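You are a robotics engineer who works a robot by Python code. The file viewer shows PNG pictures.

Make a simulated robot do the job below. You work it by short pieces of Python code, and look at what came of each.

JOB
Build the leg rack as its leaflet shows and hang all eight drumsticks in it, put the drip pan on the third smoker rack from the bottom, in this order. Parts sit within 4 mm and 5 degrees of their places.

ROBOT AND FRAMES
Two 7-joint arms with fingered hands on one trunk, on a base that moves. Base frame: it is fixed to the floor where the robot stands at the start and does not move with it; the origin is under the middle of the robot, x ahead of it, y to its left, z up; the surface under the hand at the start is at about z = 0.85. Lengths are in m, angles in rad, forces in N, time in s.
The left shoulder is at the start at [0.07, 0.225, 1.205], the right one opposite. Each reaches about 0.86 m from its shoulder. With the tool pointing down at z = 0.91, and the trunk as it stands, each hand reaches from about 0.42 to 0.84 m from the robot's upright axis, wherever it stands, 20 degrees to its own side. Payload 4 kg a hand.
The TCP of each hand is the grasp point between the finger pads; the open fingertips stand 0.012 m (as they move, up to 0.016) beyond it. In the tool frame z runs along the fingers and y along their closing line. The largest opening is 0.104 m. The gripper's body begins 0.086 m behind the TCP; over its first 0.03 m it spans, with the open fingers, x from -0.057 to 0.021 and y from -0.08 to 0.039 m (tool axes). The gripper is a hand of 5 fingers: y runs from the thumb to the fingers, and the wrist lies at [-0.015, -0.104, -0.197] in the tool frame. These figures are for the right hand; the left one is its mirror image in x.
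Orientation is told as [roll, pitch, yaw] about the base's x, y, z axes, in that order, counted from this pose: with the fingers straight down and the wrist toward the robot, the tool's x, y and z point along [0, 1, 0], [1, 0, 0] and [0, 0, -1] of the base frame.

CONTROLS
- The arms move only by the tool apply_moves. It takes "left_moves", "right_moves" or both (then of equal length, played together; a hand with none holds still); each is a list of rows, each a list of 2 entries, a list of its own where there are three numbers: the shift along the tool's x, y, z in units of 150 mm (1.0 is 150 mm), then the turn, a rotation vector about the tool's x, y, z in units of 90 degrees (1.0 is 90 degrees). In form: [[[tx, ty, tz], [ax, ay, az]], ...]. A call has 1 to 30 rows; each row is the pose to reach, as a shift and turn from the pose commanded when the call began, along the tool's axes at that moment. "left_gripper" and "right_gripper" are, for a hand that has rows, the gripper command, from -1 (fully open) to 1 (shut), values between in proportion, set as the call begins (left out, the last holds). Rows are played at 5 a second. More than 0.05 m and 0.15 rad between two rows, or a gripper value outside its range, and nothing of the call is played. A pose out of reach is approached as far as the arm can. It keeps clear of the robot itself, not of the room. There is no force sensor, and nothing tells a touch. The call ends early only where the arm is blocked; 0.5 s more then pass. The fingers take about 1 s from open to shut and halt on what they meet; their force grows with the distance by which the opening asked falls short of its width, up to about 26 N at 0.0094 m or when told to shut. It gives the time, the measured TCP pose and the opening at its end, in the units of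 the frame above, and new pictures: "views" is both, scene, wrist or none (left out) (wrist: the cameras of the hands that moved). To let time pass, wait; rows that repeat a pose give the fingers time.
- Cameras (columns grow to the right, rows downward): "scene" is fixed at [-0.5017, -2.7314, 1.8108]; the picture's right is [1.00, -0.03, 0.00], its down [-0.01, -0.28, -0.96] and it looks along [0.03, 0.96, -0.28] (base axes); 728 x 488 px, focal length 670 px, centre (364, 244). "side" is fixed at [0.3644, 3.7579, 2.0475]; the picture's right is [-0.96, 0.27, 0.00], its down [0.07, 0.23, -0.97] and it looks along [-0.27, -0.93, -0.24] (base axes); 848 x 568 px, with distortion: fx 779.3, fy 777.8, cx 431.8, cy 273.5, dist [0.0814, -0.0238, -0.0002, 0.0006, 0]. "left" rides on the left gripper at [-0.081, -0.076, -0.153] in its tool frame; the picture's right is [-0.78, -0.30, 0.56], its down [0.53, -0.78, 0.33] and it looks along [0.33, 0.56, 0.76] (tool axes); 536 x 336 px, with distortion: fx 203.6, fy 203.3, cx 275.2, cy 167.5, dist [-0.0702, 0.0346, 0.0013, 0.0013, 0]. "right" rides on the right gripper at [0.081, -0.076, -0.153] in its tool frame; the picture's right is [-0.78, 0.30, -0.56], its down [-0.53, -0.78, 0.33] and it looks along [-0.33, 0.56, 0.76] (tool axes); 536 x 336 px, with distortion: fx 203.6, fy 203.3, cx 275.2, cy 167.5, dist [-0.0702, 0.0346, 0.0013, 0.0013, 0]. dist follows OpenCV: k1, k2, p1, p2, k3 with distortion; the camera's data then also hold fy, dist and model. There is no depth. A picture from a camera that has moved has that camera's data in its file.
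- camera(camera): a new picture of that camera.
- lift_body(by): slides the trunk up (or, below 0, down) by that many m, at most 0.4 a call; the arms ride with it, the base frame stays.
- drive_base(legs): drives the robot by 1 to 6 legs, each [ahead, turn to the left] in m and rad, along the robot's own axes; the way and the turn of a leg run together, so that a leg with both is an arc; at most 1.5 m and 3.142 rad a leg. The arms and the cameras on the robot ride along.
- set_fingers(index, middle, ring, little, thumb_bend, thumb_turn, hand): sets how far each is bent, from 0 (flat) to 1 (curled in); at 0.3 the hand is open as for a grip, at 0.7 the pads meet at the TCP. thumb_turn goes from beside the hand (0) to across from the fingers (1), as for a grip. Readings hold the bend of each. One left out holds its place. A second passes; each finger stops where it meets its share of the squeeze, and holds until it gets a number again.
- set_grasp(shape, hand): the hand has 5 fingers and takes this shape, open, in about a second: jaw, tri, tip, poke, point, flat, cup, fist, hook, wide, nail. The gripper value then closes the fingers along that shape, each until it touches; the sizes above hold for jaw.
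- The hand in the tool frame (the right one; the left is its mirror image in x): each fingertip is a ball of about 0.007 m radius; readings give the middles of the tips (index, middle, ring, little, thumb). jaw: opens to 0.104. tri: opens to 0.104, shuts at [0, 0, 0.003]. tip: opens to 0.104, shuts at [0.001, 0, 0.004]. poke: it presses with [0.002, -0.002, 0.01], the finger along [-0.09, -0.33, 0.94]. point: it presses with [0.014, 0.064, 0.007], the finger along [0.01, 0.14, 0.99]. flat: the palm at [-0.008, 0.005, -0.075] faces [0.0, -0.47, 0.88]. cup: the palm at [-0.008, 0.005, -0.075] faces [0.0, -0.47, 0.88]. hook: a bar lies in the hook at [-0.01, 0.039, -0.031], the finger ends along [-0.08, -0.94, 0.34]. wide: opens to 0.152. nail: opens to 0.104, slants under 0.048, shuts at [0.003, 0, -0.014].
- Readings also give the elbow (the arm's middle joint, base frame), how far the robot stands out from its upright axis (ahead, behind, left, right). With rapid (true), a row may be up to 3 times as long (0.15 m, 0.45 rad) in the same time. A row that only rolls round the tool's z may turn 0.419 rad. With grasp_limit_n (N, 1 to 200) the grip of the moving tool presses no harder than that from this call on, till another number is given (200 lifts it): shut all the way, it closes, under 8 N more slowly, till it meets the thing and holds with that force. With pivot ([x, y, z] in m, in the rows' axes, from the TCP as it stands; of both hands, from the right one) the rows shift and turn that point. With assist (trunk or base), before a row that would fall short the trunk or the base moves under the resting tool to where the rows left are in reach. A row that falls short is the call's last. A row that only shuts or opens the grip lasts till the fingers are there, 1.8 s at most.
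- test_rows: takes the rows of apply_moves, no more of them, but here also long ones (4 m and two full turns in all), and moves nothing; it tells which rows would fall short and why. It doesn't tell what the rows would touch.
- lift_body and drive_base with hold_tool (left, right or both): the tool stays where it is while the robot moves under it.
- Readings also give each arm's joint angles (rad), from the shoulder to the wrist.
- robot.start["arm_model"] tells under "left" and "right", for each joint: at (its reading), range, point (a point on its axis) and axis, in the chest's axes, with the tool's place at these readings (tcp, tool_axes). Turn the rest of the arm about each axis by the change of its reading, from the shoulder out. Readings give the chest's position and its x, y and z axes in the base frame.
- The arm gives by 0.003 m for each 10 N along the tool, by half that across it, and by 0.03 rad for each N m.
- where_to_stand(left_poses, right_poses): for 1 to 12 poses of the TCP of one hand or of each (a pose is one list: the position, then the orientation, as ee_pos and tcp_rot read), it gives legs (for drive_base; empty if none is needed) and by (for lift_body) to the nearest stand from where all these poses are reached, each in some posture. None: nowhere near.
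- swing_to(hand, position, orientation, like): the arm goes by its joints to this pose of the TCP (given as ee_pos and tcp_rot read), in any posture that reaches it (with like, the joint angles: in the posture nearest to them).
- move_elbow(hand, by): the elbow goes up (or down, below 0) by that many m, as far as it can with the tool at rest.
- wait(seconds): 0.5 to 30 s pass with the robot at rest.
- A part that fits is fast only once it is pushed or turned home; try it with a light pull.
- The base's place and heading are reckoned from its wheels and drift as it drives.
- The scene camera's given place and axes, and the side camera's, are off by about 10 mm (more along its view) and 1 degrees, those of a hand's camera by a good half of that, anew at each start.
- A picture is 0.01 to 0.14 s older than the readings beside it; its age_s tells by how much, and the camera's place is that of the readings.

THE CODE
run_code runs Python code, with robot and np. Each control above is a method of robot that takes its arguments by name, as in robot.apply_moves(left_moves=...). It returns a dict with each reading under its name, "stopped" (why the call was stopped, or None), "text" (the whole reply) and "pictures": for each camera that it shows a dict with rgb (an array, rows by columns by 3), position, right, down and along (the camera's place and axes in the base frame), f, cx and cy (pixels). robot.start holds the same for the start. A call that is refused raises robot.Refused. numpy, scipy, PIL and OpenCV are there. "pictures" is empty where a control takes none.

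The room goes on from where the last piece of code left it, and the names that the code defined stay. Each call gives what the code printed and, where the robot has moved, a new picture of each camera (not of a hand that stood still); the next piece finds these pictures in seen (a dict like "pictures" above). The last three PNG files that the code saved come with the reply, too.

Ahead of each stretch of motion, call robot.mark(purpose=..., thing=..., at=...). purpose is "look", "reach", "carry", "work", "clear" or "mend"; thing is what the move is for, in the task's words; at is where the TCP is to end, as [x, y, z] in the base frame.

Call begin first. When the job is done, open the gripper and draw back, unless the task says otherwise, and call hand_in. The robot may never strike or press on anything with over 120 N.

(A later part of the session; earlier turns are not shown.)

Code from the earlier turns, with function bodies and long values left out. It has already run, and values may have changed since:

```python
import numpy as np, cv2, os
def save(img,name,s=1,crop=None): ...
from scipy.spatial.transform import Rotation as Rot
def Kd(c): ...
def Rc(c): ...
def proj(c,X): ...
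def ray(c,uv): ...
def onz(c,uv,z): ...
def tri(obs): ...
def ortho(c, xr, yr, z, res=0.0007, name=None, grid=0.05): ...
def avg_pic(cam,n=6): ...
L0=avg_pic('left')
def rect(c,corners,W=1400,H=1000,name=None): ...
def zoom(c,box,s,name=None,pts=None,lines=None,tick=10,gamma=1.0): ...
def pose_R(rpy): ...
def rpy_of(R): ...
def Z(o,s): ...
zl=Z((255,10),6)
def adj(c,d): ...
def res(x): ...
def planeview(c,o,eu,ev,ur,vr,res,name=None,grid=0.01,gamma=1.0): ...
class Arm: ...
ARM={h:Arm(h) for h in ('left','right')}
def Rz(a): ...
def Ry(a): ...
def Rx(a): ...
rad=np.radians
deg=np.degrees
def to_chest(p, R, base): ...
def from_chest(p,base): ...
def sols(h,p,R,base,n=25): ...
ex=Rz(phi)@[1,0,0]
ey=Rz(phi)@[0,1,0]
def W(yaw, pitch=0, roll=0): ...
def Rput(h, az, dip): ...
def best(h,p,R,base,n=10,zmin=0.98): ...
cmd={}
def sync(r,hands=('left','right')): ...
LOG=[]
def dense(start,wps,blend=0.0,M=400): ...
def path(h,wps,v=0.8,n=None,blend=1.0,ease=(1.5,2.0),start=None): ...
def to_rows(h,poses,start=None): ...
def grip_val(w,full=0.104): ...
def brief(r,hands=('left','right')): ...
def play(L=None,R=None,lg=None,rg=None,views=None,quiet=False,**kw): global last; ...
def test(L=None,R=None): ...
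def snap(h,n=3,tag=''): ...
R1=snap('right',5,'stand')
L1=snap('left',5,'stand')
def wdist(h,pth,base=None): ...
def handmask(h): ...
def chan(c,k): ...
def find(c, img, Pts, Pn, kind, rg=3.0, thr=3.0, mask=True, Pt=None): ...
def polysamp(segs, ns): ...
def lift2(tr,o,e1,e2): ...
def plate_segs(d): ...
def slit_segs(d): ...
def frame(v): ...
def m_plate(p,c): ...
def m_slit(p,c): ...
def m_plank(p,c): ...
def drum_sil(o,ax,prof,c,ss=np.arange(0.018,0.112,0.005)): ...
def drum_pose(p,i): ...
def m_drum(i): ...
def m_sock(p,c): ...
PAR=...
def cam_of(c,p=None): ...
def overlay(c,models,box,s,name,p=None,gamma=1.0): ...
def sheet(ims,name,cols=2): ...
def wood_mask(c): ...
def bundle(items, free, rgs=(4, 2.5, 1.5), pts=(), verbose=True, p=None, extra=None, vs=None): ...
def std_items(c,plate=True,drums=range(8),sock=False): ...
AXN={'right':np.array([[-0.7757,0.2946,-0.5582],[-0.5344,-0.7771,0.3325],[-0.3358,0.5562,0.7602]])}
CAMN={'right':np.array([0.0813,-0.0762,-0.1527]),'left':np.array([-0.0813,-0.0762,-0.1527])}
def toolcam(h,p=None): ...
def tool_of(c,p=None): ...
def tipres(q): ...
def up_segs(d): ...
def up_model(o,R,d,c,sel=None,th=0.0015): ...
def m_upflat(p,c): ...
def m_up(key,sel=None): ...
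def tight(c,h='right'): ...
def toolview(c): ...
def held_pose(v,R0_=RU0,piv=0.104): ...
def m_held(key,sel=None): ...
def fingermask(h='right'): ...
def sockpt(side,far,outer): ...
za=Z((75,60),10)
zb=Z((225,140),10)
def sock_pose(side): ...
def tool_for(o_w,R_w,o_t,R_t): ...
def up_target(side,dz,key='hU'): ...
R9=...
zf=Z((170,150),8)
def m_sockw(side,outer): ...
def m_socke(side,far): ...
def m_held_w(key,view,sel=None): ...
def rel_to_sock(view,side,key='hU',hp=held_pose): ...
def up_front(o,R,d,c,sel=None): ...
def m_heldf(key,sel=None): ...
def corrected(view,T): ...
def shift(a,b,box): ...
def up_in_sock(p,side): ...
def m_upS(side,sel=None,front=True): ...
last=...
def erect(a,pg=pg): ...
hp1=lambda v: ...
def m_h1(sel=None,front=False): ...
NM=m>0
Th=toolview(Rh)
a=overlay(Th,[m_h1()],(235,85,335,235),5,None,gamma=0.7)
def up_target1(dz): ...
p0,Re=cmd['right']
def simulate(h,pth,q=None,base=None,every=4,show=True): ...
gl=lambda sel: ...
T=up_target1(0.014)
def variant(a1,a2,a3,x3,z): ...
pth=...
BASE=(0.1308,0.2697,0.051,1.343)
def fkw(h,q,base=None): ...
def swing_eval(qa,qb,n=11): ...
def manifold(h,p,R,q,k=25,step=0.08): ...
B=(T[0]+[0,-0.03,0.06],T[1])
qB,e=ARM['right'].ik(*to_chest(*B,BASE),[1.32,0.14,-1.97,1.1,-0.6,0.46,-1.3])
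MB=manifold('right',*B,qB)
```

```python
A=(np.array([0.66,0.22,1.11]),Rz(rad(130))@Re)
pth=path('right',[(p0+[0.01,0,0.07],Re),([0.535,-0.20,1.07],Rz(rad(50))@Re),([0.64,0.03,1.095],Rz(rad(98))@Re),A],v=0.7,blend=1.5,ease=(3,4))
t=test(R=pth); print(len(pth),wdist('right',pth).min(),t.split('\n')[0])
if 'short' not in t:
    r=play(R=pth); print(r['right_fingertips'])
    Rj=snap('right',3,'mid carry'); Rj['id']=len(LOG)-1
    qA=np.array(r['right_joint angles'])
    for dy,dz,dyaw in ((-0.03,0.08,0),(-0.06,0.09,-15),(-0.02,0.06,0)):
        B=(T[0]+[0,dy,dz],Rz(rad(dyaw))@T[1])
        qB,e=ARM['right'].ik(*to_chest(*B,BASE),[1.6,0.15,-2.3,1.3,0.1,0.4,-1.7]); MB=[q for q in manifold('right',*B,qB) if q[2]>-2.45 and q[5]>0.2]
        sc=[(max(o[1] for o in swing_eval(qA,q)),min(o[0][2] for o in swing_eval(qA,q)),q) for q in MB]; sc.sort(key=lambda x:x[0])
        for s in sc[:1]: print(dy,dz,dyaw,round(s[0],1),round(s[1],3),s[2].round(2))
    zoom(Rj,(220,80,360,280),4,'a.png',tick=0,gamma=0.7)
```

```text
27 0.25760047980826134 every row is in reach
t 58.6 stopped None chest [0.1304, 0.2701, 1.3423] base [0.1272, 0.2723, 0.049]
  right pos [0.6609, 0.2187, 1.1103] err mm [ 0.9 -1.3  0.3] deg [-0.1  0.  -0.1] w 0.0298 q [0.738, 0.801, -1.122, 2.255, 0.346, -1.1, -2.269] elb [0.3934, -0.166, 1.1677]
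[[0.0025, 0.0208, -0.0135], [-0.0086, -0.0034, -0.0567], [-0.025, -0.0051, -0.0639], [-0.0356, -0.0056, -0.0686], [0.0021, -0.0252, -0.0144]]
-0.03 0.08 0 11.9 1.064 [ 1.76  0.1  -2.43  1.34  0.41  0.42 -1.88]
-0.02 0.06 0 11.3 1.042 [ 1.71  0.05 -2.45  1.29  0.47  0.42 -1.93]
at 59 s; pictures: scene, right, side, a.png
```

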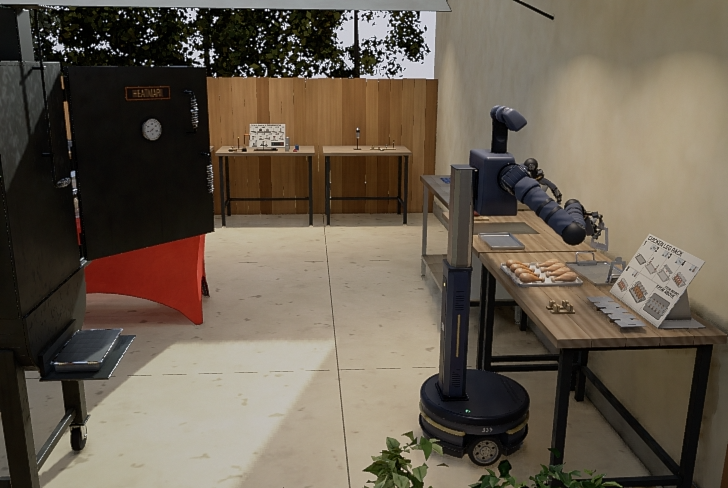

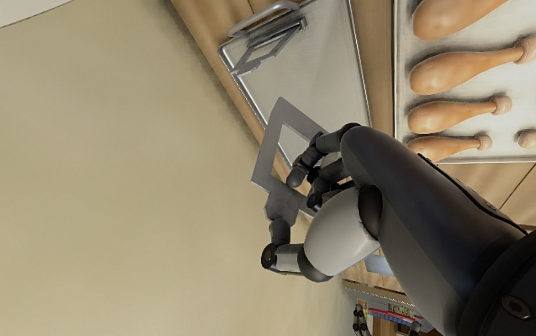

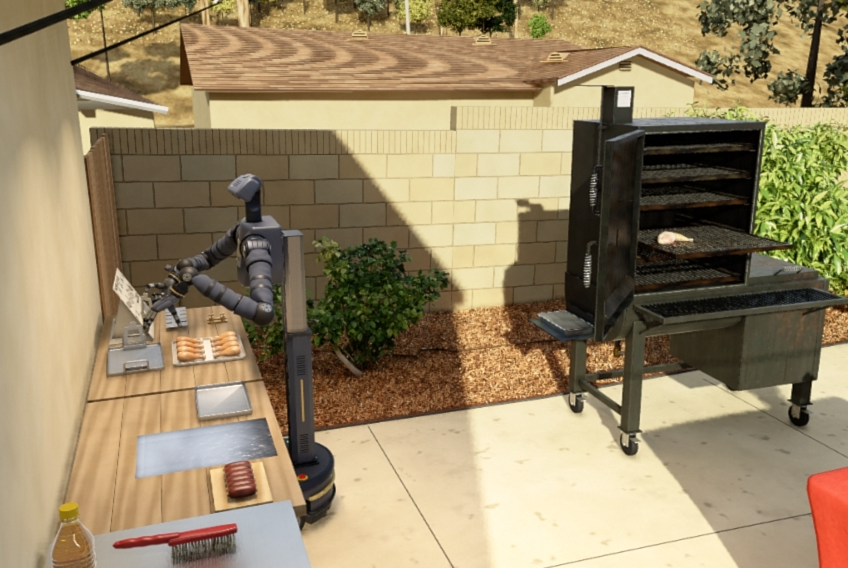

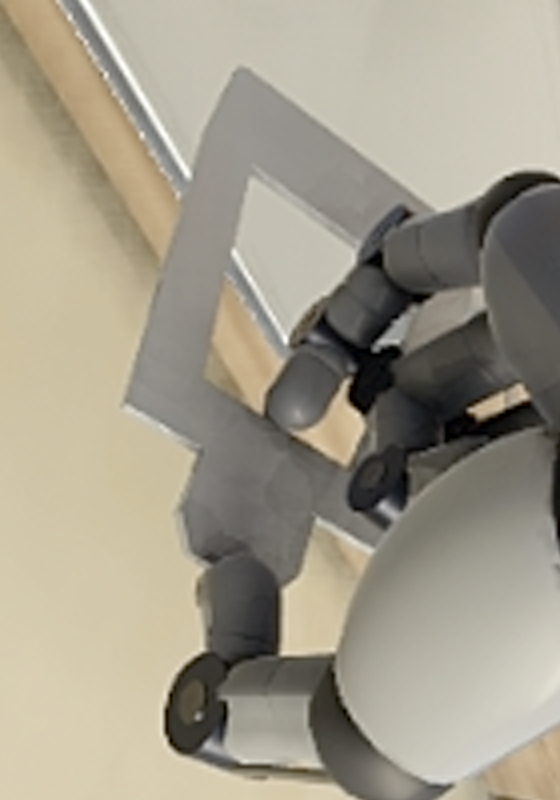

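```python
def swing(h,p,R,like=None):
    global last
    kw=dict(hand=h,position=list(map(float,p)),orientation=list(map(float,rpy_of(R))))
    if like is not None: kw['like']=list(map(float,like))
    r=robot.swing_to(**kw); last=r; cmd[h]=(np.array(p,float),R); brief(r,[h]); return r
B=(T[0]+[0,-0.025,0.075],T[1])
qB,e=ARM['right'].ik(*to_chest(*B,BASE),[1.72,0.13,-2.36,1.34,0.25,0.41,-1.77]); print(qB.round(2),deg(rpy_of(B[1])))
r=swing('right',*B,like=qB); print(r['right_fingertips'])
Rk=snap('right',3,'B over sockL'); Rk['id']=len(LOG)-1
Lk=snap('left',4,'watch'); Lk['id']=len(LOG)-1
Tk=toolview(Rk)
sheet([overlay(Tk,[m_h1(None,True)],(235,70,355,220),5,None,gamma=0.7),zoom(Lk,(400,0,536,150),5,gamma=0.7)],'a.png')
print(test(R=path('right',[(T[0]+[0,0,0.02],T[1]),T,up_target1(-0.022)])).split('\n')[0])
```

```text
[ 1.71  0.12 -2.36  1.32  0.25  0.4  -1.77] [ 19.1902  87.4205 -70.0716]
t 61.9 stopped None chest [0.1305, 0.2704, 1.3431] base [0.1272, 0.2723, 0.049]
  right pos [0.6909, 0.4365, 1.0695] err mm [-1.3  0.9 -0.9] deg [-0.3  0.2 -0.3] w 0.0 q [1.709, 0.122, -2.354, 1.328, 0.22, 0.393, -1.742] elb [0.5407, 0.0365, 1.3744]
[[0.0037, 0.0052, -0.0136], [-0.0098, -0.0045, -0.0465], [-0.0251, -0.0065, -0.0553], [-0.0377, -0.0081, -0.0618], [0.0019, -0.0071, -0.015]]
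every row is in reach
at 62 s; pictures: scene, right, side, a.png
```

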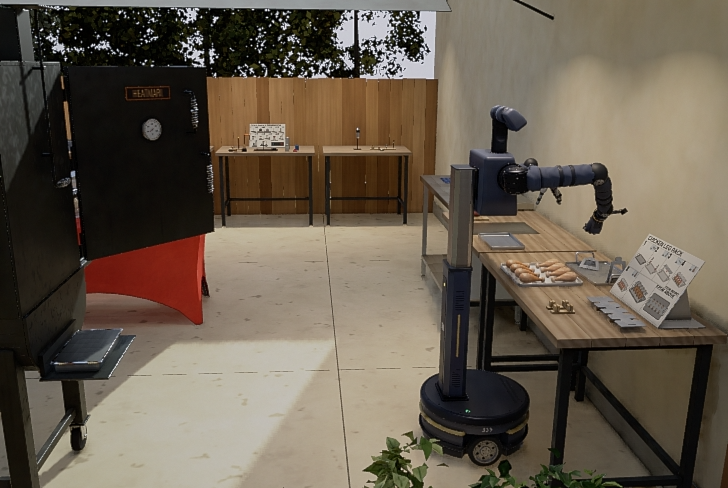

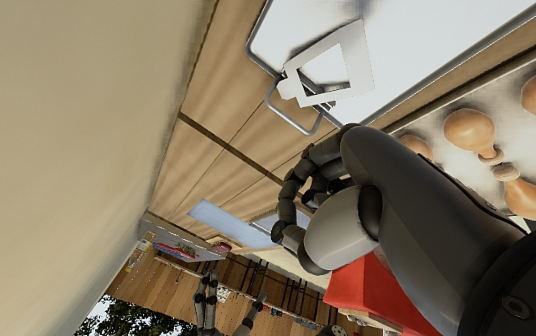

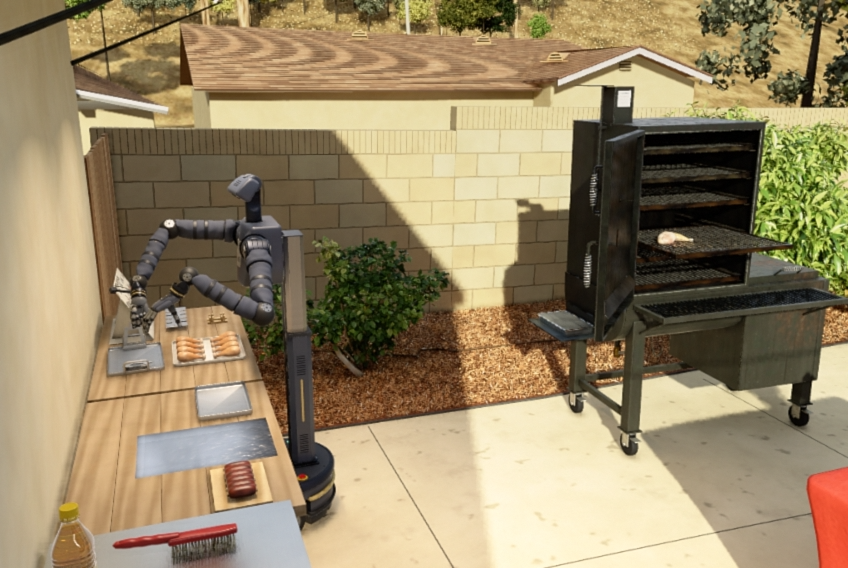

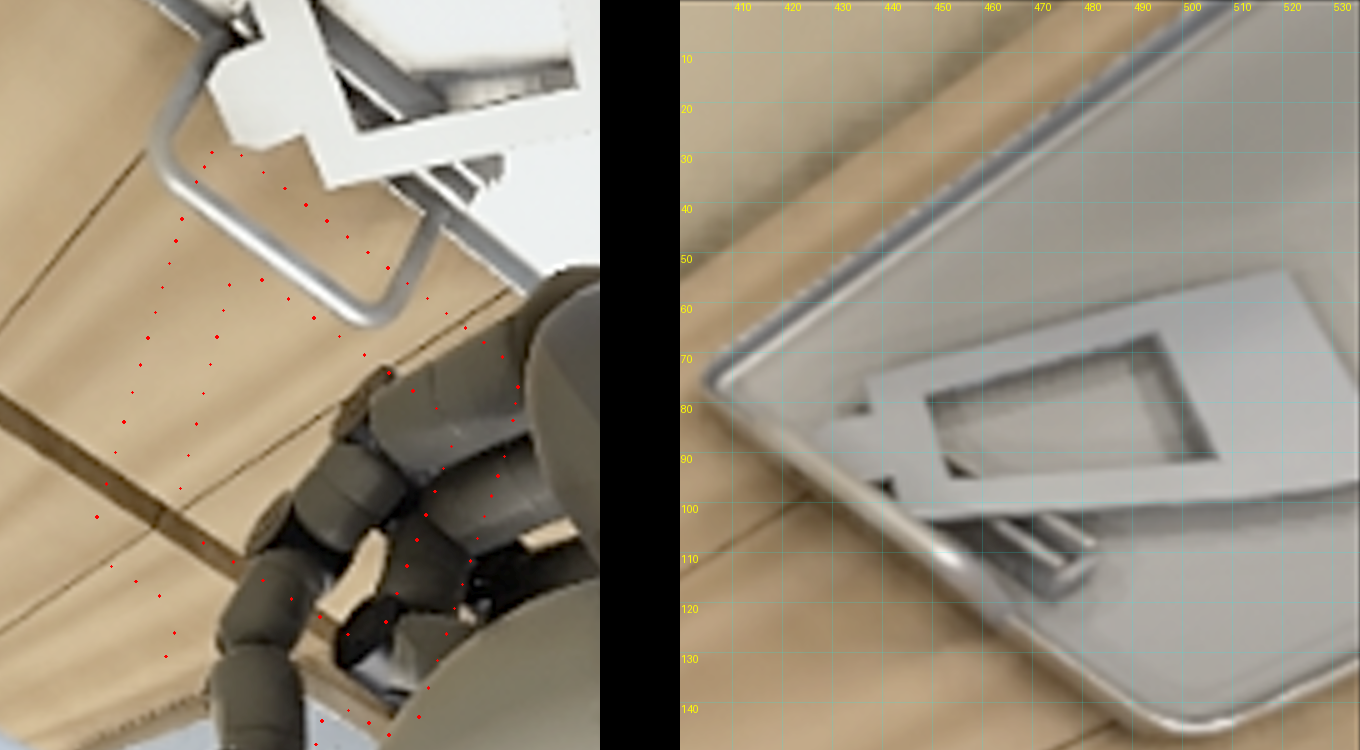

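```python
LOG.pop();LOG.pop()
Rk=snap('right',4,'B over sockL'); Rk['id']=len(LOG)-1
Lk=snap('left',4,'watch'); Lk['id']=len(LOG)-1
sheet([zoom(Rk,(240,0,390,140),6,gamma=1.5),zoom(Lk,(400,20,536,160),6)],'a.png')
print(np.abs(Lk['rgb'].astype(int)-L1['rgb']).mean(),shift(L1,Lk,(480,125,520,152)))
```

```text
9.338676779791518 (array([0., 0.]), 0.99)
at 62 s; pictures: a.png
```

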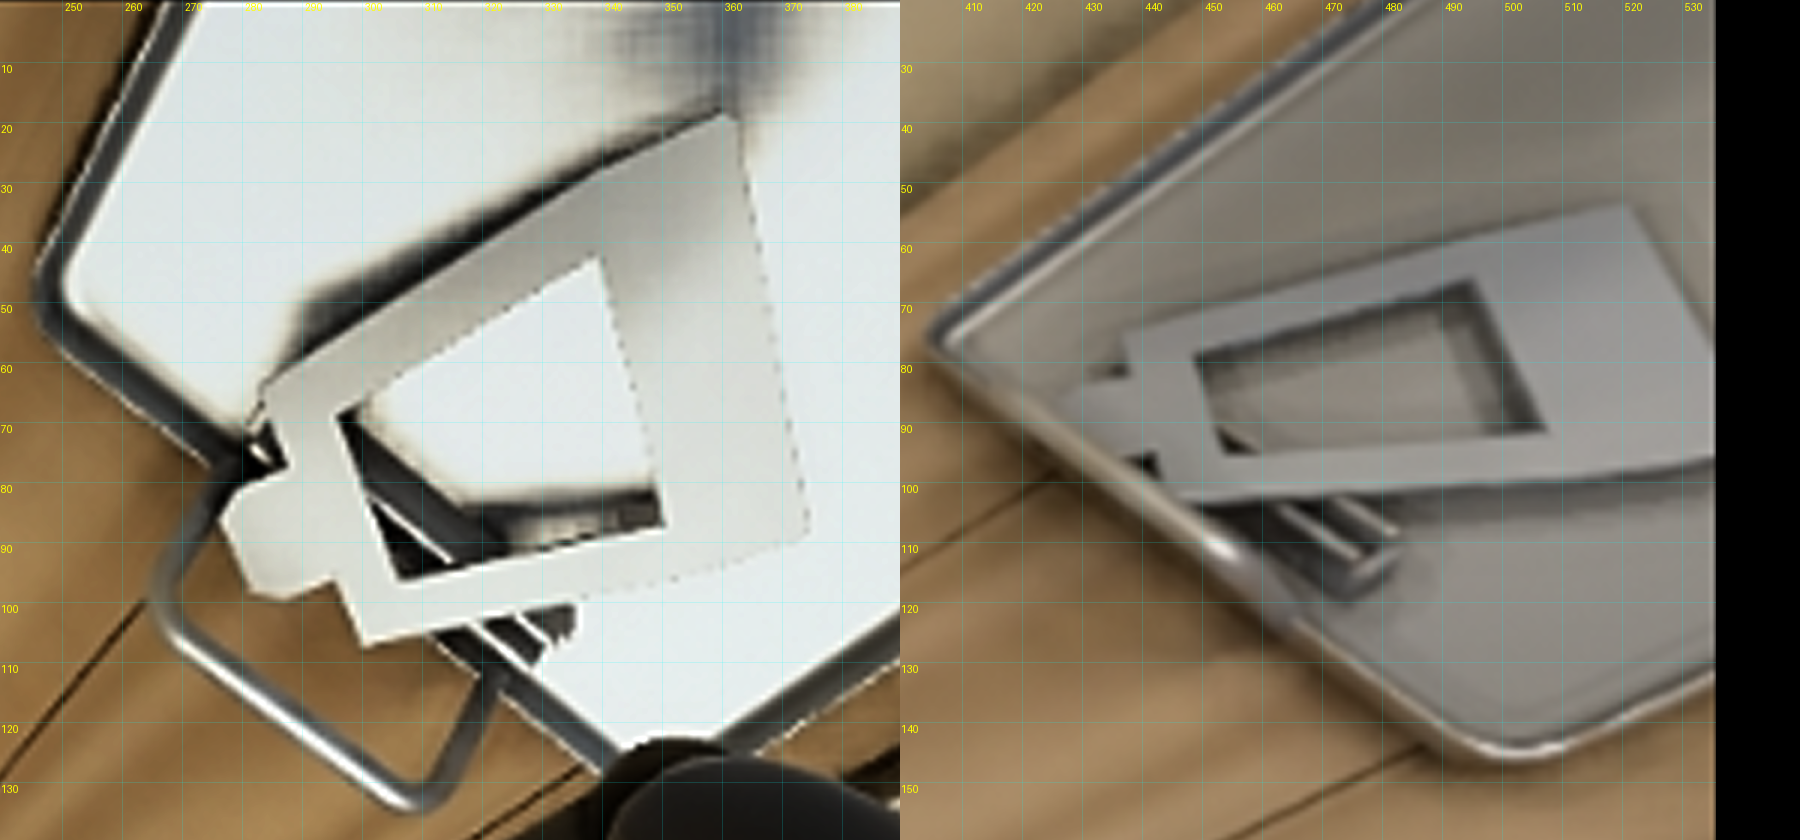

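```python
zk=Z((240,0),6); zm=Z((400,20),6)
def use_cmd(c):
    # start a view from the commanded tool pose, which has proved closer than the readings
    p,R=c['cmd']; p=p+[0,0.0003,-0.0012]; c['position']=p+R@CAMN[c['h']]; c['right'],c['down'],c['along']=AXN[c['h']]@R.T
use_cmd(Rk); vk='v%d'%Rk['id']; vl='v%d'%Lk['id']; PAR[vl]=PAR['v3'].copy()
def prop_pose(p):
    v=p['prop']; R=Rot.from_rotvec(v[3:]).as_matrix()@RP0; return v[:3],R
ez=np.array([np.cos(rad(60)),np.sin(rad(60)),0.2]); ez/=np.linalg.norm(ez); ey_=np.cross(ez,[0,0,1.]); ey_/=np.linalg.norm(ey_); RP0=np.stack([np.cross(ey_,ez),ey_,ez],1)
print(RP0)
PAR['prop']=np.array([0.66,0.37,0.857,0,0,0.])
def pp(u,w): return lambda p: prop_pose(p)[0]+prop_pose(p)[1]@[0.0015,u,w]
d=PAR['upd']; wb,hb,ws,hs,wt,ht,w0,h0,w1,h1=d
pts=[(Rk,pp(wb,0),zk(735,115),.7),(Rk,pp(-wb,0),zk(812,535),.7),(Rk,pp(w0,h0),zk(600,257),.5),(Rk,pp(-w0,h0),zk(665,525),.5),(Rk,pp(-w1,h1),zk(400,582),.5),(Rk,pp(w1,h1),zk(335,415),.5),(Rk,pp(ws,hs),zk(262,388),.7),(Rk,pp(-ws,hs),zk(365,647),.5),(Rk,pp(wt,hs),zk(288,467),.5),(Rk,pp(-wt,hs),zk(335,580),.5),
(Lk,pp(wb,0),zm(730,203),.7),(Lk,pp(w0,h0),zm(575,280),.5),(Lk,pp(-w0,h0),zm(648,432),.5),(Lk,pp(-w1,h1),zm(325,455),.5),(Lk,pp(w1,h1),zm(293,355),.5),(Lk,pp(ws,hs),zm(222,333),.7),(Lk,pp(-ws,hs),zm(275,502),.7),(Lk,pp(wt,hs),zm(230,375),.7),(Lk,pp(-wt,hs),zm(255,452),.7)]
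X=[tri([(cam_of(Rk),pts[a][2]),(cam_of(Lk),pts[b][2])])[0] for a,b in ((2,11),(3,12),(4,13),(5,14))]; print(np.array(X))
ez=(X[2]+X[3]-X[0]-X[1]); ez/=np.linalg.norm(ez); ey_=X[0]-X[1]; ey_-=ez*(ez@ey_); ey_/=np.linalg.norm(ey_); RP0=np.stack([np.cross(ey_,ez),ey_,ez],1)
PAR['prop']=np.r_[(X[0]+X[1])/2-h0*ez,0,0,0]
def hpt(side,far): 
    def f(p): o,R=frame(p['pan']); a,b,z=p['hand']; return o+R@[far*a,side*b,z]
    return f
PAR['hand']=np.array([0.042,0.184,0.036])
HPTS=[(Rk,hpt(1,1),zk(165,620),1.5),(Rk,hpt(1,-1),zk(415,800),1.5),(R1,hpt(1,1),za(560,110),1.5),(R1,hpt(1,-1),za(230,365),1.5),(R1,hpt(-1,1),zb(595,325),1.5),(R1,hpt(-1,-1),zb(515,630),1.5),(L0,hpt(-1,-1),zl(1020,165),1.5),(L0,hpt(-1,1),zl(838,92),1.5),(R9,hpt(-1,-1),zf(170,700),2)]
bundle(std_items(Rk,plate=False,drums=[0,1,2])+std_items(Lk,plate=False,drums=[]),['prop','hand',vk,vl],rgs=(3,1.5),pts=pts+HPTS+[(Lk,sockpt(1,-1,1),zm(450,572),.7),(Lk,sockpt(1,-1,-1),zm(487,550),.7)])
o,R=prop_pose(PAR); print(o,R)
op,Rs=frame(PAR['pan'])
for nm,u,w in (('footA',wb,0),('footB',-wb,0),('shA',ws,hs),('shB',-ws,hs),('tab',0,ht),('wintop',0,h1),('winbot',0,h0)): print(nm,o+R@[0,u,w],(Rs.T@(o+R@[0,u,w]-op)*1000).round(1))
```

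```text
[[-0.0981  0.866   0.4903]
 [-0.1698 -0.5     0.8492]
 [ 0.9806  0.      0.1961]]
[[0.7163 0.3757 0.8603]
 [0.6621 0.3999 0.8682]
 [0.696  0.4516 0.8792]
 [0.7345 0.4349 0.8734]]
{22: (38, 0.44), 23: (20, 0.07)} [array([ 0.2, -1.2]), array([-0.,  1.]), array([ 0.1, -0.5]), array([0.5, 0.5]), array([-0.2,  1. ]), array([-0.4, -0.2]), array([-0.3,  0.3]), array([-0. , -0.2]), array([ 0.6, -0.2]), array([0.6, 0.1]), array([-1. ,  0.1]), array([-0.1, -0.8]), array([0.3, 0.8]), array([-0.9,  1. ]), array([-1.2, -0.8]), array([0.3, 0.1]), array([-0.9, -0.6]), array([0.9, 0.3]), array([ 0.2, -0.2]), array([0.5, 1. ]), array([0.2, 1.8]), array([-0.2,  0.5]), array([-0.7,  1.5]), array([1.1, 1.5]), array([-0.1,  0.5]), array([0.5, 1. ]), array([0.4, 0.3]), array([ 2.1, -1.3]), array([ 0.8, -0.6]), array([ 1.3, -0.8])]
prop [ 0.6747  0.3628  0.862  -0.0137 -0.0252 -0.005 ] sd [ 0.5  0.5  0.9  9.3 13.1  5. ]
hand [0.0395 0.183  0.035 ] sd [1.  1.  1.8]
v22 [ 0.0008  0.0028  0.0012  0.0021 -0.0001 -0.0011] sd [0.6 0.6 0.5 1.3 1.2 1.3]
v23 [ 0.0002 -0.0001 -0.0007  0.0003 -0.0004  0.0009] sd [0.7 0.6 0.6 1.2 1.3 1.3]
[0.6747 0.3628 0.862 ] [[ 0.0139  0.9088  0.417 ]
 [-0.2168 -0.4044  0.8885]
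 [ 0.9761 -0.1027  0.1914]]
footA [0.7155 0.3446 0.8574] [ 10.9  42.4 -18.7]
footB [0.6338 0.381  0.8666] [-67.2  85.9  -9.5]
shA [0.7491 0.4431 0.8788] [ 53.2 137.4   2.7]
shB [0.6883 0.4701 0.8857] [ -4.9 169.8   9.6]
tab [0.7275 0.4754 0.8863] [ 34.6 171.5  10.2]
wintop [0.7131 0.4448 0.8797] [ 17.5 142.3   3.6]
winbot [0.6868 0.3888 0.8676] [-13.7  88.9  -8.5]
at 62 s; pictures: none, as the robot has not moved
```

```python
o,Ru=prop_pose(PAR); nrm,uu,ww=Ru.T
ty=0.99*uu+0.138*ww; ty/=np.linalg.norm(ty); tz=-nrm; Rq=np.stack([np.cross(ty,tz),ty,tz],1); pq=o+0.051*ww+0.0015*nrm
print(pq,deg(rpy_of(Rq)))
robot.mark(purpose='mend',thing='upright that slipped into the drip pan',at=list(map(float,pq)))
hov=(pq+0.055*nrm,Rq)
HO=(np.array([0.665,0.40,0.975]),np.stack([[0,0,1.],ex,ey],1))
pth=path('right',[hov]); pall=pth+path('right',[(pq,Rq),(pq+[0,0,0.04],Rq),HO],start=hov)
simulate('right',pall,every=5)
t=test(R=pall); print(len(pth),t.split('\n')[0])
```

```text
[0.6959 0.4078 0.8733] [ 11.7898   4.3178 -16.1771]
0 [ 1.71  0.11 -2.37  1.32  0.2   0.4  -1.75] dq 0.02 e 0.0 elb [0.54 0.04 1.38]
5 [ 1.8  -0.08 -2.55  1.25 -0.23  0.39 -1.6 ] dq 0.19 e 0.0 elb [0.53 0.1  1.4 ]
10 [ 1.78 -0.2  -2.55  1.24 -1.21  0.45 -1.04] dq 0.19 e 0.0 elb [0.53 0.14 1.39]
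15 [ 1.67 -0.3  -2.55  1.24 -1.89  0.72 -0.79] dq 0.09 e 0.0 elb [0.52 0.17 1.36]
20 [ 1.62 -0.17 -2.51  1.37 -2.43  0.61 -0.35] dq 0.24 e 0.0 elb [0.53 0.13 1.34]
23 [ 0.67  0.26 -1.16  1.47 -2.84  0.74 -1.46] dq 1.06 e 0.005 elb [ 0.42 -0.01  1.1 ]
25 [ 0.56  0.29 -1.06  1.47 -2.8   0.47 -1.52] dq 0.15 e 0.0 elb [ 0.39 -0.02  1.08]
30 [ 0.62  0.34 -1.29  1.22 -2.57 -0.34 -1.42] dq 0.13 e 0.0 elb [ 0.4  -0.03  1.09]
31 [ 0.62  0.33 -1.3   1.2  -2.57 -0.38 -1.41] dq 0.04 e 0.0 elb [ 0.41 -0.03  1.09]
17 right hand would fall short: row 23 (row 23: joint 5 at its end (1 is at the shoulder); short by 0.008 m and 0.175 rad; another posture of the arm reaches the last pose; with assist the robot looks for a place from which the rows are in reach)
at 62 s; pictures: scene, side
```

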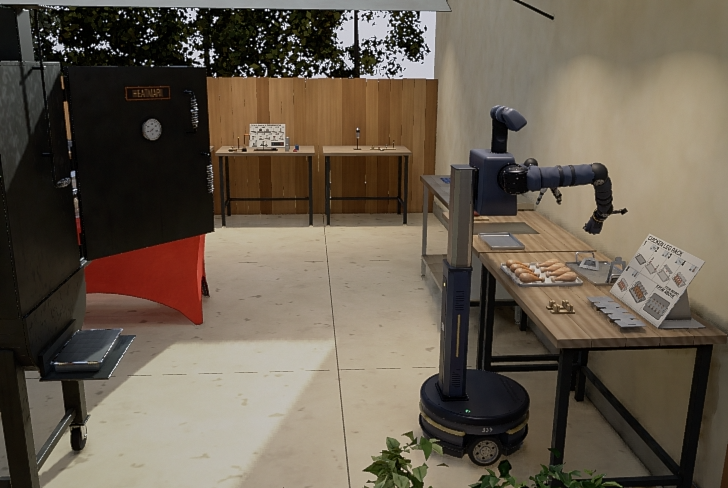

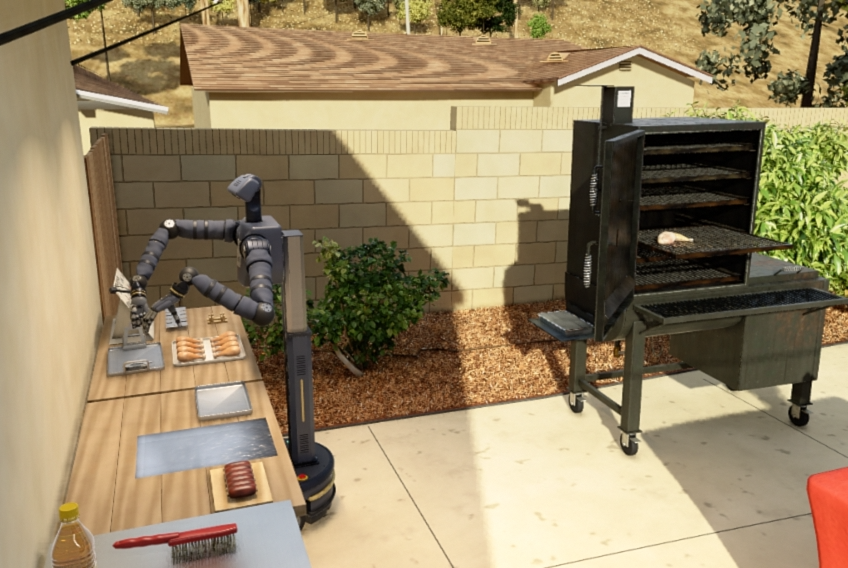

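```python
hov=(pq+0.055*nrm,Rq); hi_=(pq+[0,0,0.13],Rq)
q0s=[s for s in sols('right',*hi_,BASE,20) if s[1][5]<0 and s[3][1]<-0.12]
for s in q0s[:8]: print(round(s[0],2),s[1].round(2),s[2].round(2))
def HOp(al,p=(0.665,0.40,0.975),dip=0): return (np.array(p),Rz(rad(al))@Ry(rad(dip))@np.stack([[0,0,1.],[0,-1,0],[1,0,0]],1))
qs,_=ARM['right'].ik(*to_chest(*hi_,BASE),[0.8,0.15,-1.2,1.2,0.6,-1.0,1.5]); print('qs',qs.round(2))
for al in (95,70):
    pall=path('right',[(pq,Rq),(pq+[0,0,0.04],Rq),HOp(al)],start=hi_,v=0.6); print(al); simulate('right',pall,q=qs,every=4)
qa=np.array(last['right_joint angles']); print([fkw('right',qa+(qs-qa)*s)[0].round(2) for s in np.linspace(0,1,7)])
```

```text
0.41 [ 1.12  0.01 -1.43  1.34  0.52 -1.46  1.74] [0.51 0.08 1.2 ]
0.37 [ 1.49 -0.03 -1.92  1.34  0.92 -1.2   2.04] [0.54 0.09 1.31]
qs [ 1.02 -0.01 -1.3   1.34  0.4  -1.51  1.64]
95
0 [ 1.01 -0.01 -1.31  1.33  0.39 -1.49  1.64] dq 0.02 e 0.0 elb [0.49 0.09 1.17]
4 [ 0.89  0.   -1.36  1.21  0.3  -1.25  1.7 ] dq 0.07 e 0.0 elb [0.47 0.08 1.14]
8 [ 0.79  0.2  -1.29  1.44  0.27 -0.94  1.78] dq 0.09 e 0.0 elb [0.45 0.01 1.12]
12 [ 0.67  0.32 -1.21  1.48  0.24 -0.52  1.84] dq 0.11 e 0.0 elb [ 0.42 -0.03  1.1 ]
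16 [ 0.57  0.35 -1.15  1.37  0.26 -0.04  1.87] dq 0.12 e 0.0 elb [ 0.39 -0.04  1.08]
20 [ 0.54  0.3  -1.15  1.21  0.28  0.34  1.92] dq 0.03 e 0.0 elb [ 0.39 -0.02  1.07]
70
0 [ 1.01 -0.01 -1.31  1.33  0.39 -1.49  1.64] dq 0.02 e 0.0 elb [0.49 0.09 1.17]
4 [ 0.89 -0.01 -1.37  1.21  0.28 -1.26  1.72] dq 0.06 e 0.0 elb [0.47 0.08 1.14]
8 [ 0.77  0.17 -1.32  1.46  0.09 -1.05  1.96] dq 0.06 e 0.0 elb [0.45 0.02 1.11]
12 [ 0.59  0.26 -1.23  1.54 -0.24 -0.76  2.25] dq 0.1 e 0.0 elb [ 0.4  -0.01  1.08]
16 [ 0.32  0.21 -0.97  1.49 -0.78 -0.41  2.63] dq 0.17 e 0.0 elb [0.33 0.   1.04]
20 [-0.05 -0.37 -0.13  1.38 -1.46  0.38  2.62] dq 0.06 e 0.0 elb [0.21 0.17 1.04]
[array([0.69, 0.44, 1.07]), array([0.73, 0.47, 1.07]), array([0.76, 0.48, 1.07]), array([0.76, 0.46, 1.05]), array([0.74, 0.45, 1.03]), array([0.72, 0.43, 1.02]), array([0.7 , 0.41, 1.  ])]
at 62 s; pictures: none, as the robot has not moved
```

```python
r=robot.set_grasp(shape='tri',hand='right'); last=r
r=swing('right',*hi_,like=qs)
pth=path('right',[hov],v=0.5)
t=test(R=pth+path('right',[(pq,Rq),(pq+[0,0,0.04],Rq),HOp(95)],start=hov,v=0.6)); print(t.split('\n')[0])
r=play(R=pth); print(r['right_fingertips'])
Rl=snap('right',4,'hover prop'); Rl['id']=len(LOG)-1; use_cmd(Rl)
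def m_prop(sel=None,front=True): return lambda p,c: (up_front if front else up_model)(*prop_pose(p),p['upd'],c,sel)
overlay(Rl,[m_prop(),m_sock],(160,110,340,300),5,'a.png')
```

```text
t 67.2 stopped None chest [0.1304, 0.2702, 1.3431] base [0.1272, 0.2723, 0.049]
  right pos [0.6959, 0.407, 1.0031] err mm [-0.  -0.8 -0.2] deg [-0.  -0.  -0.1] w 0.0976 q [0.986, -0.023, -1.246, 1.349, 0.349, -1.525, 1.604] elb [0.4905, 0.0911, 1.1661]
every row is in reach
t 68.6 stopped None chest [0.1327, 0.2699, 1.3425] base [0.1272, 0.2723, 0.049]
  right pos [0.6972, 0.3954, 0.9264] err mm [ 0.5 -0.5 -0.5] deg [-0.2  0.   0. ] w 0.0976 q [0.895, -0.005, -1.307, 1.241, 0.283, -1.36, 1.63] elb [0.472, 0.0822, 1.1404]
[[0.0095, 0.0581, 0.0032], [-0.0081, 0.0593, 0.0035], [-0.0249, -0.0066, -0.0557], [-0.0356, -0.0085, -0.0619], [0.0, -0.0601, 0.0005]]
at 69 s; pictures: scene, right, side, a.png
```

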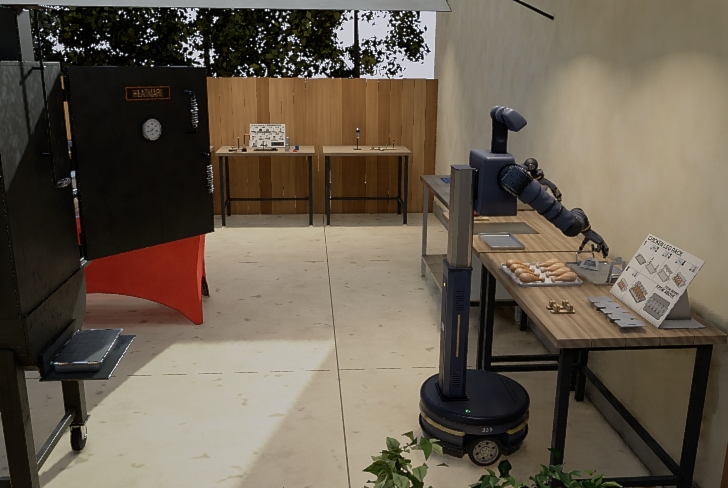

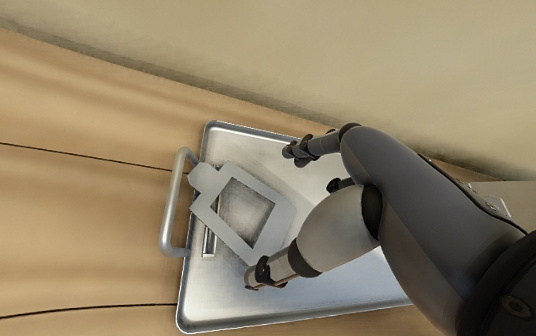

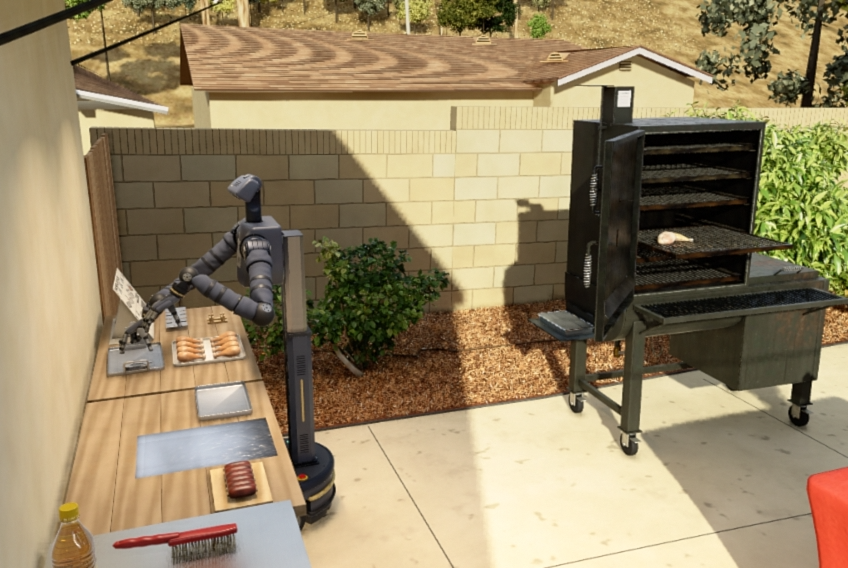

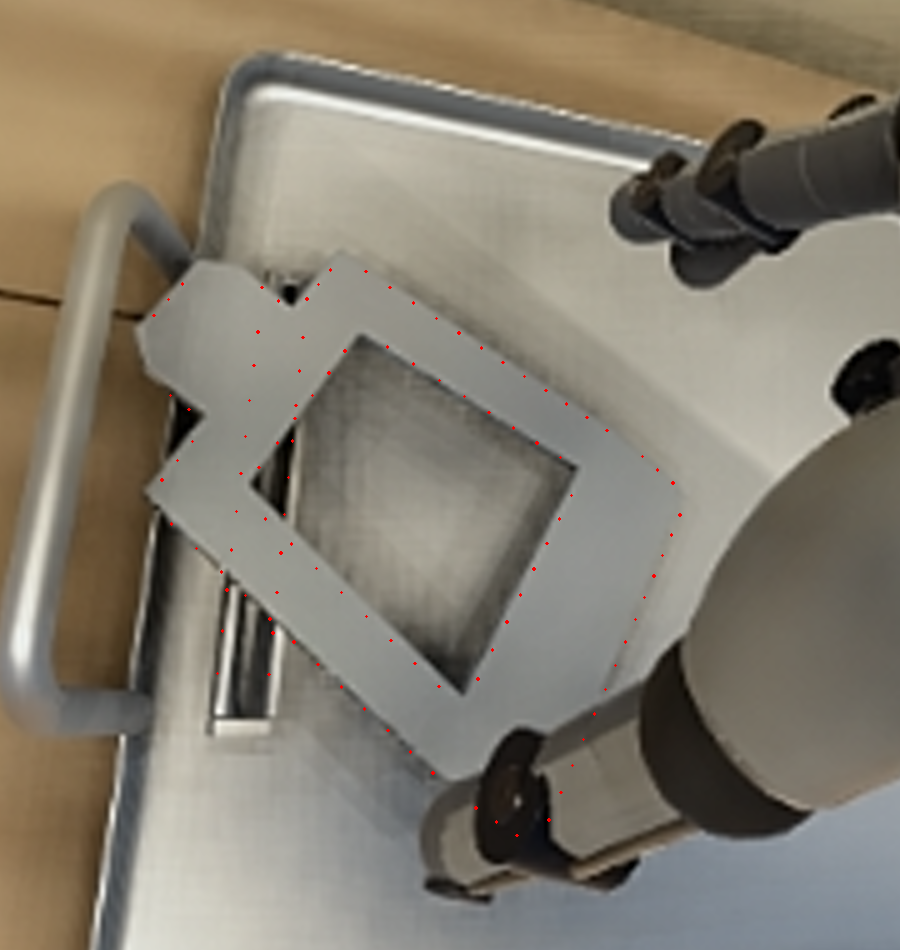

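```python
pq2=pq+0.0005*nrm
r=play(R=path('right',[(pq2,Rq)],v=0.3,ease=(1,2.5)),rg=grip_val(0.091)); print(r['right_fingertips'])
r=play(R=[cmd['right']],rg=1.0,grasp_limit_n=12); print(r['right_fingertips'])
Rm=snap('right',3,'grip prop'); Rm['id']=len(LOG)-1; use_cmd(Rm)
overlay(Rm,[m_prop()],(180,120,350,300),5,'a.png')
```

```text
t 72.7 stopped None chest [0.1326, 0.2699, 1.3425] base [0.1272, 0.2723, 0.049]
  right pos [0.6965, 0.4082, 0.8738] err mm [0.6 0.5 0.1] deg [-0.1  0.   0. ] w 0.0912 q [0.918, -0.066, -1.471, 1.054, 0.33, -1.197, 1.737] elb [0.4694, 0.1013, 1.1463]
[[0.0092, 0.0537, 0.0033], [-0.0088, 0.0523, 0.0038], [-0.0249, -0.0066, -0.0557], [-0.0356, -0.0085, -0.0619], [0.0002, -0.0528, 0.0025]]
t 73.8 stopped None chest [0.1325, 0.2699, 1.3425] base [0.1272, 0.2723, 0.049]
  right pos [0.6962, 0.4084, 0.8738] err mm [0.3 0.7 0.1] deg [-0.1  0.   0. ] w 0.0818 q [0.918, -0.066, -1.471, 1.056, 0.33, -1.199, 1.737] elb [0.4694, 0.1013, 1.1463]
[[0.0088, 0.0474, 0.0051], [-0.0094, 0.0482, 0.0043], [-0.0249, -0.0072, -0.0583], [-0.0362, -0.0074, -0.0644], [0.0005, -0.0464, 0.0034]]
at 74 s; pictures: scene, right, side, a.png
```

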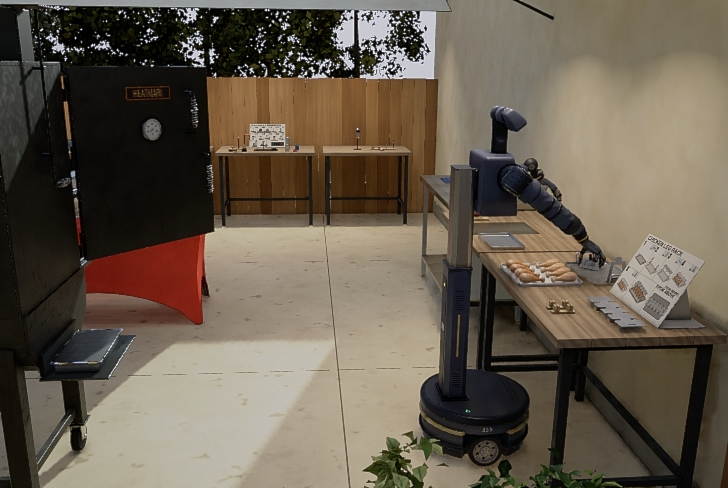

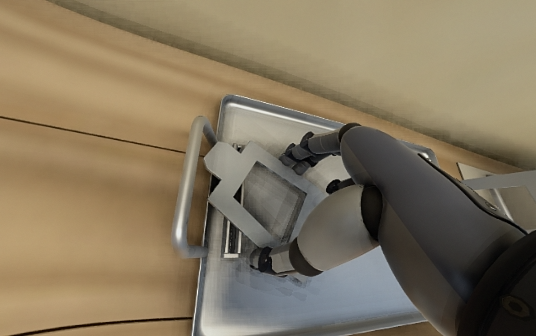

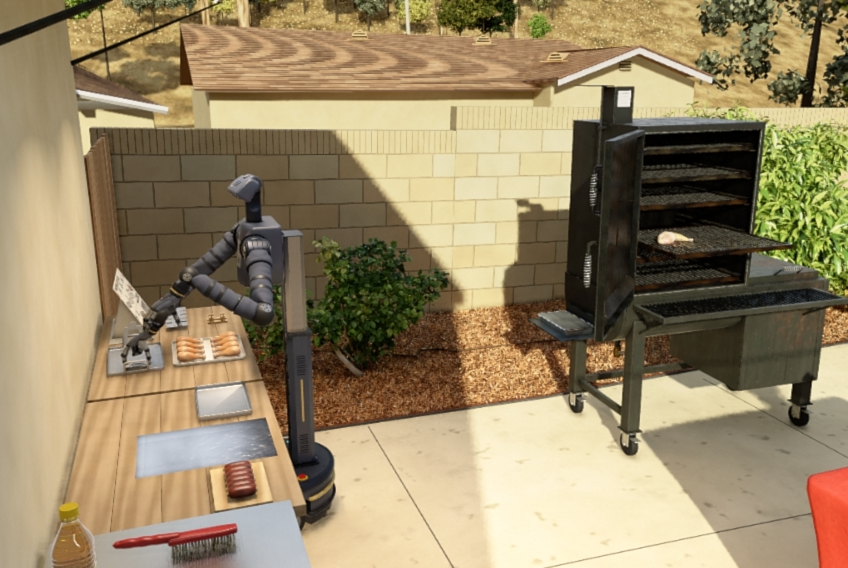

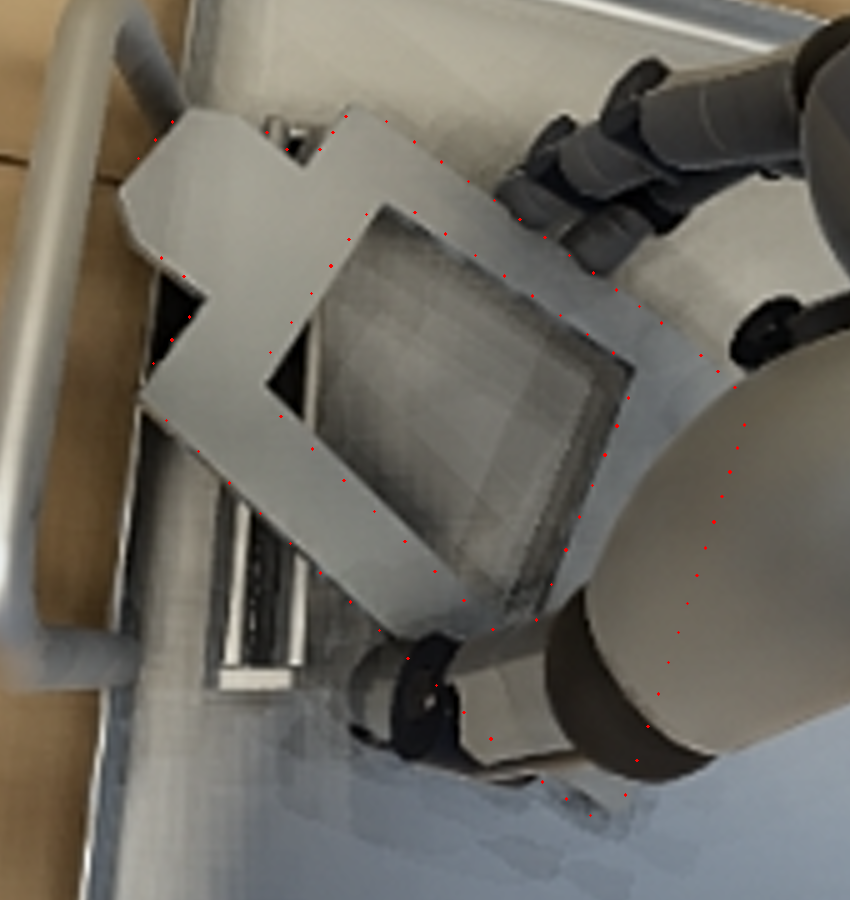

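```python
p1=pq2+[-0.004,-0.015,0.028]
r=play(R=path('right',[(pq2+0.01*nrm,Rq),(p1,Rq)],n=5)); print(r['right_fingertips'])
Rn=snap('right',3,'lift prop'); Rn['id']=len(LOG)-1; use_cmd(Rn)
print(shift(Rm,Rn,(236,150,275,172)))
sheet([zoom(c,(190,120,340,280),4.5,tick=0) for c in (Rm,Rn)],'a.png')
```

```text
t 75.3 stopped None chest [0.1329, 0.27, 1.3424] base [0.1272, 0.2723, 0.049]
  right pos [0.6921, 0.3928, 0.9011] err mm [ 0.2  0.1 -0.6] deg [-0.1  0.   0. ] w 0.0801 q [0.935, 0.01, -1.445, 1.21, 0.344, -1.286, 1.731] elb [0.479, 0.0775, 1.1522]
[[0.0086, 0.0469, 0.0057], [-0.0094, 0.0482, 0.0043], [-0.0249, -0.005, -0.0653], [-0.0367, -0.0058, -0.0704], [0.0002, -0.0449, 0.0033]]
(array([-0.5 ,  3.25]), 0.93)
at 75 s; pictures: scene, right, side, a.png
```

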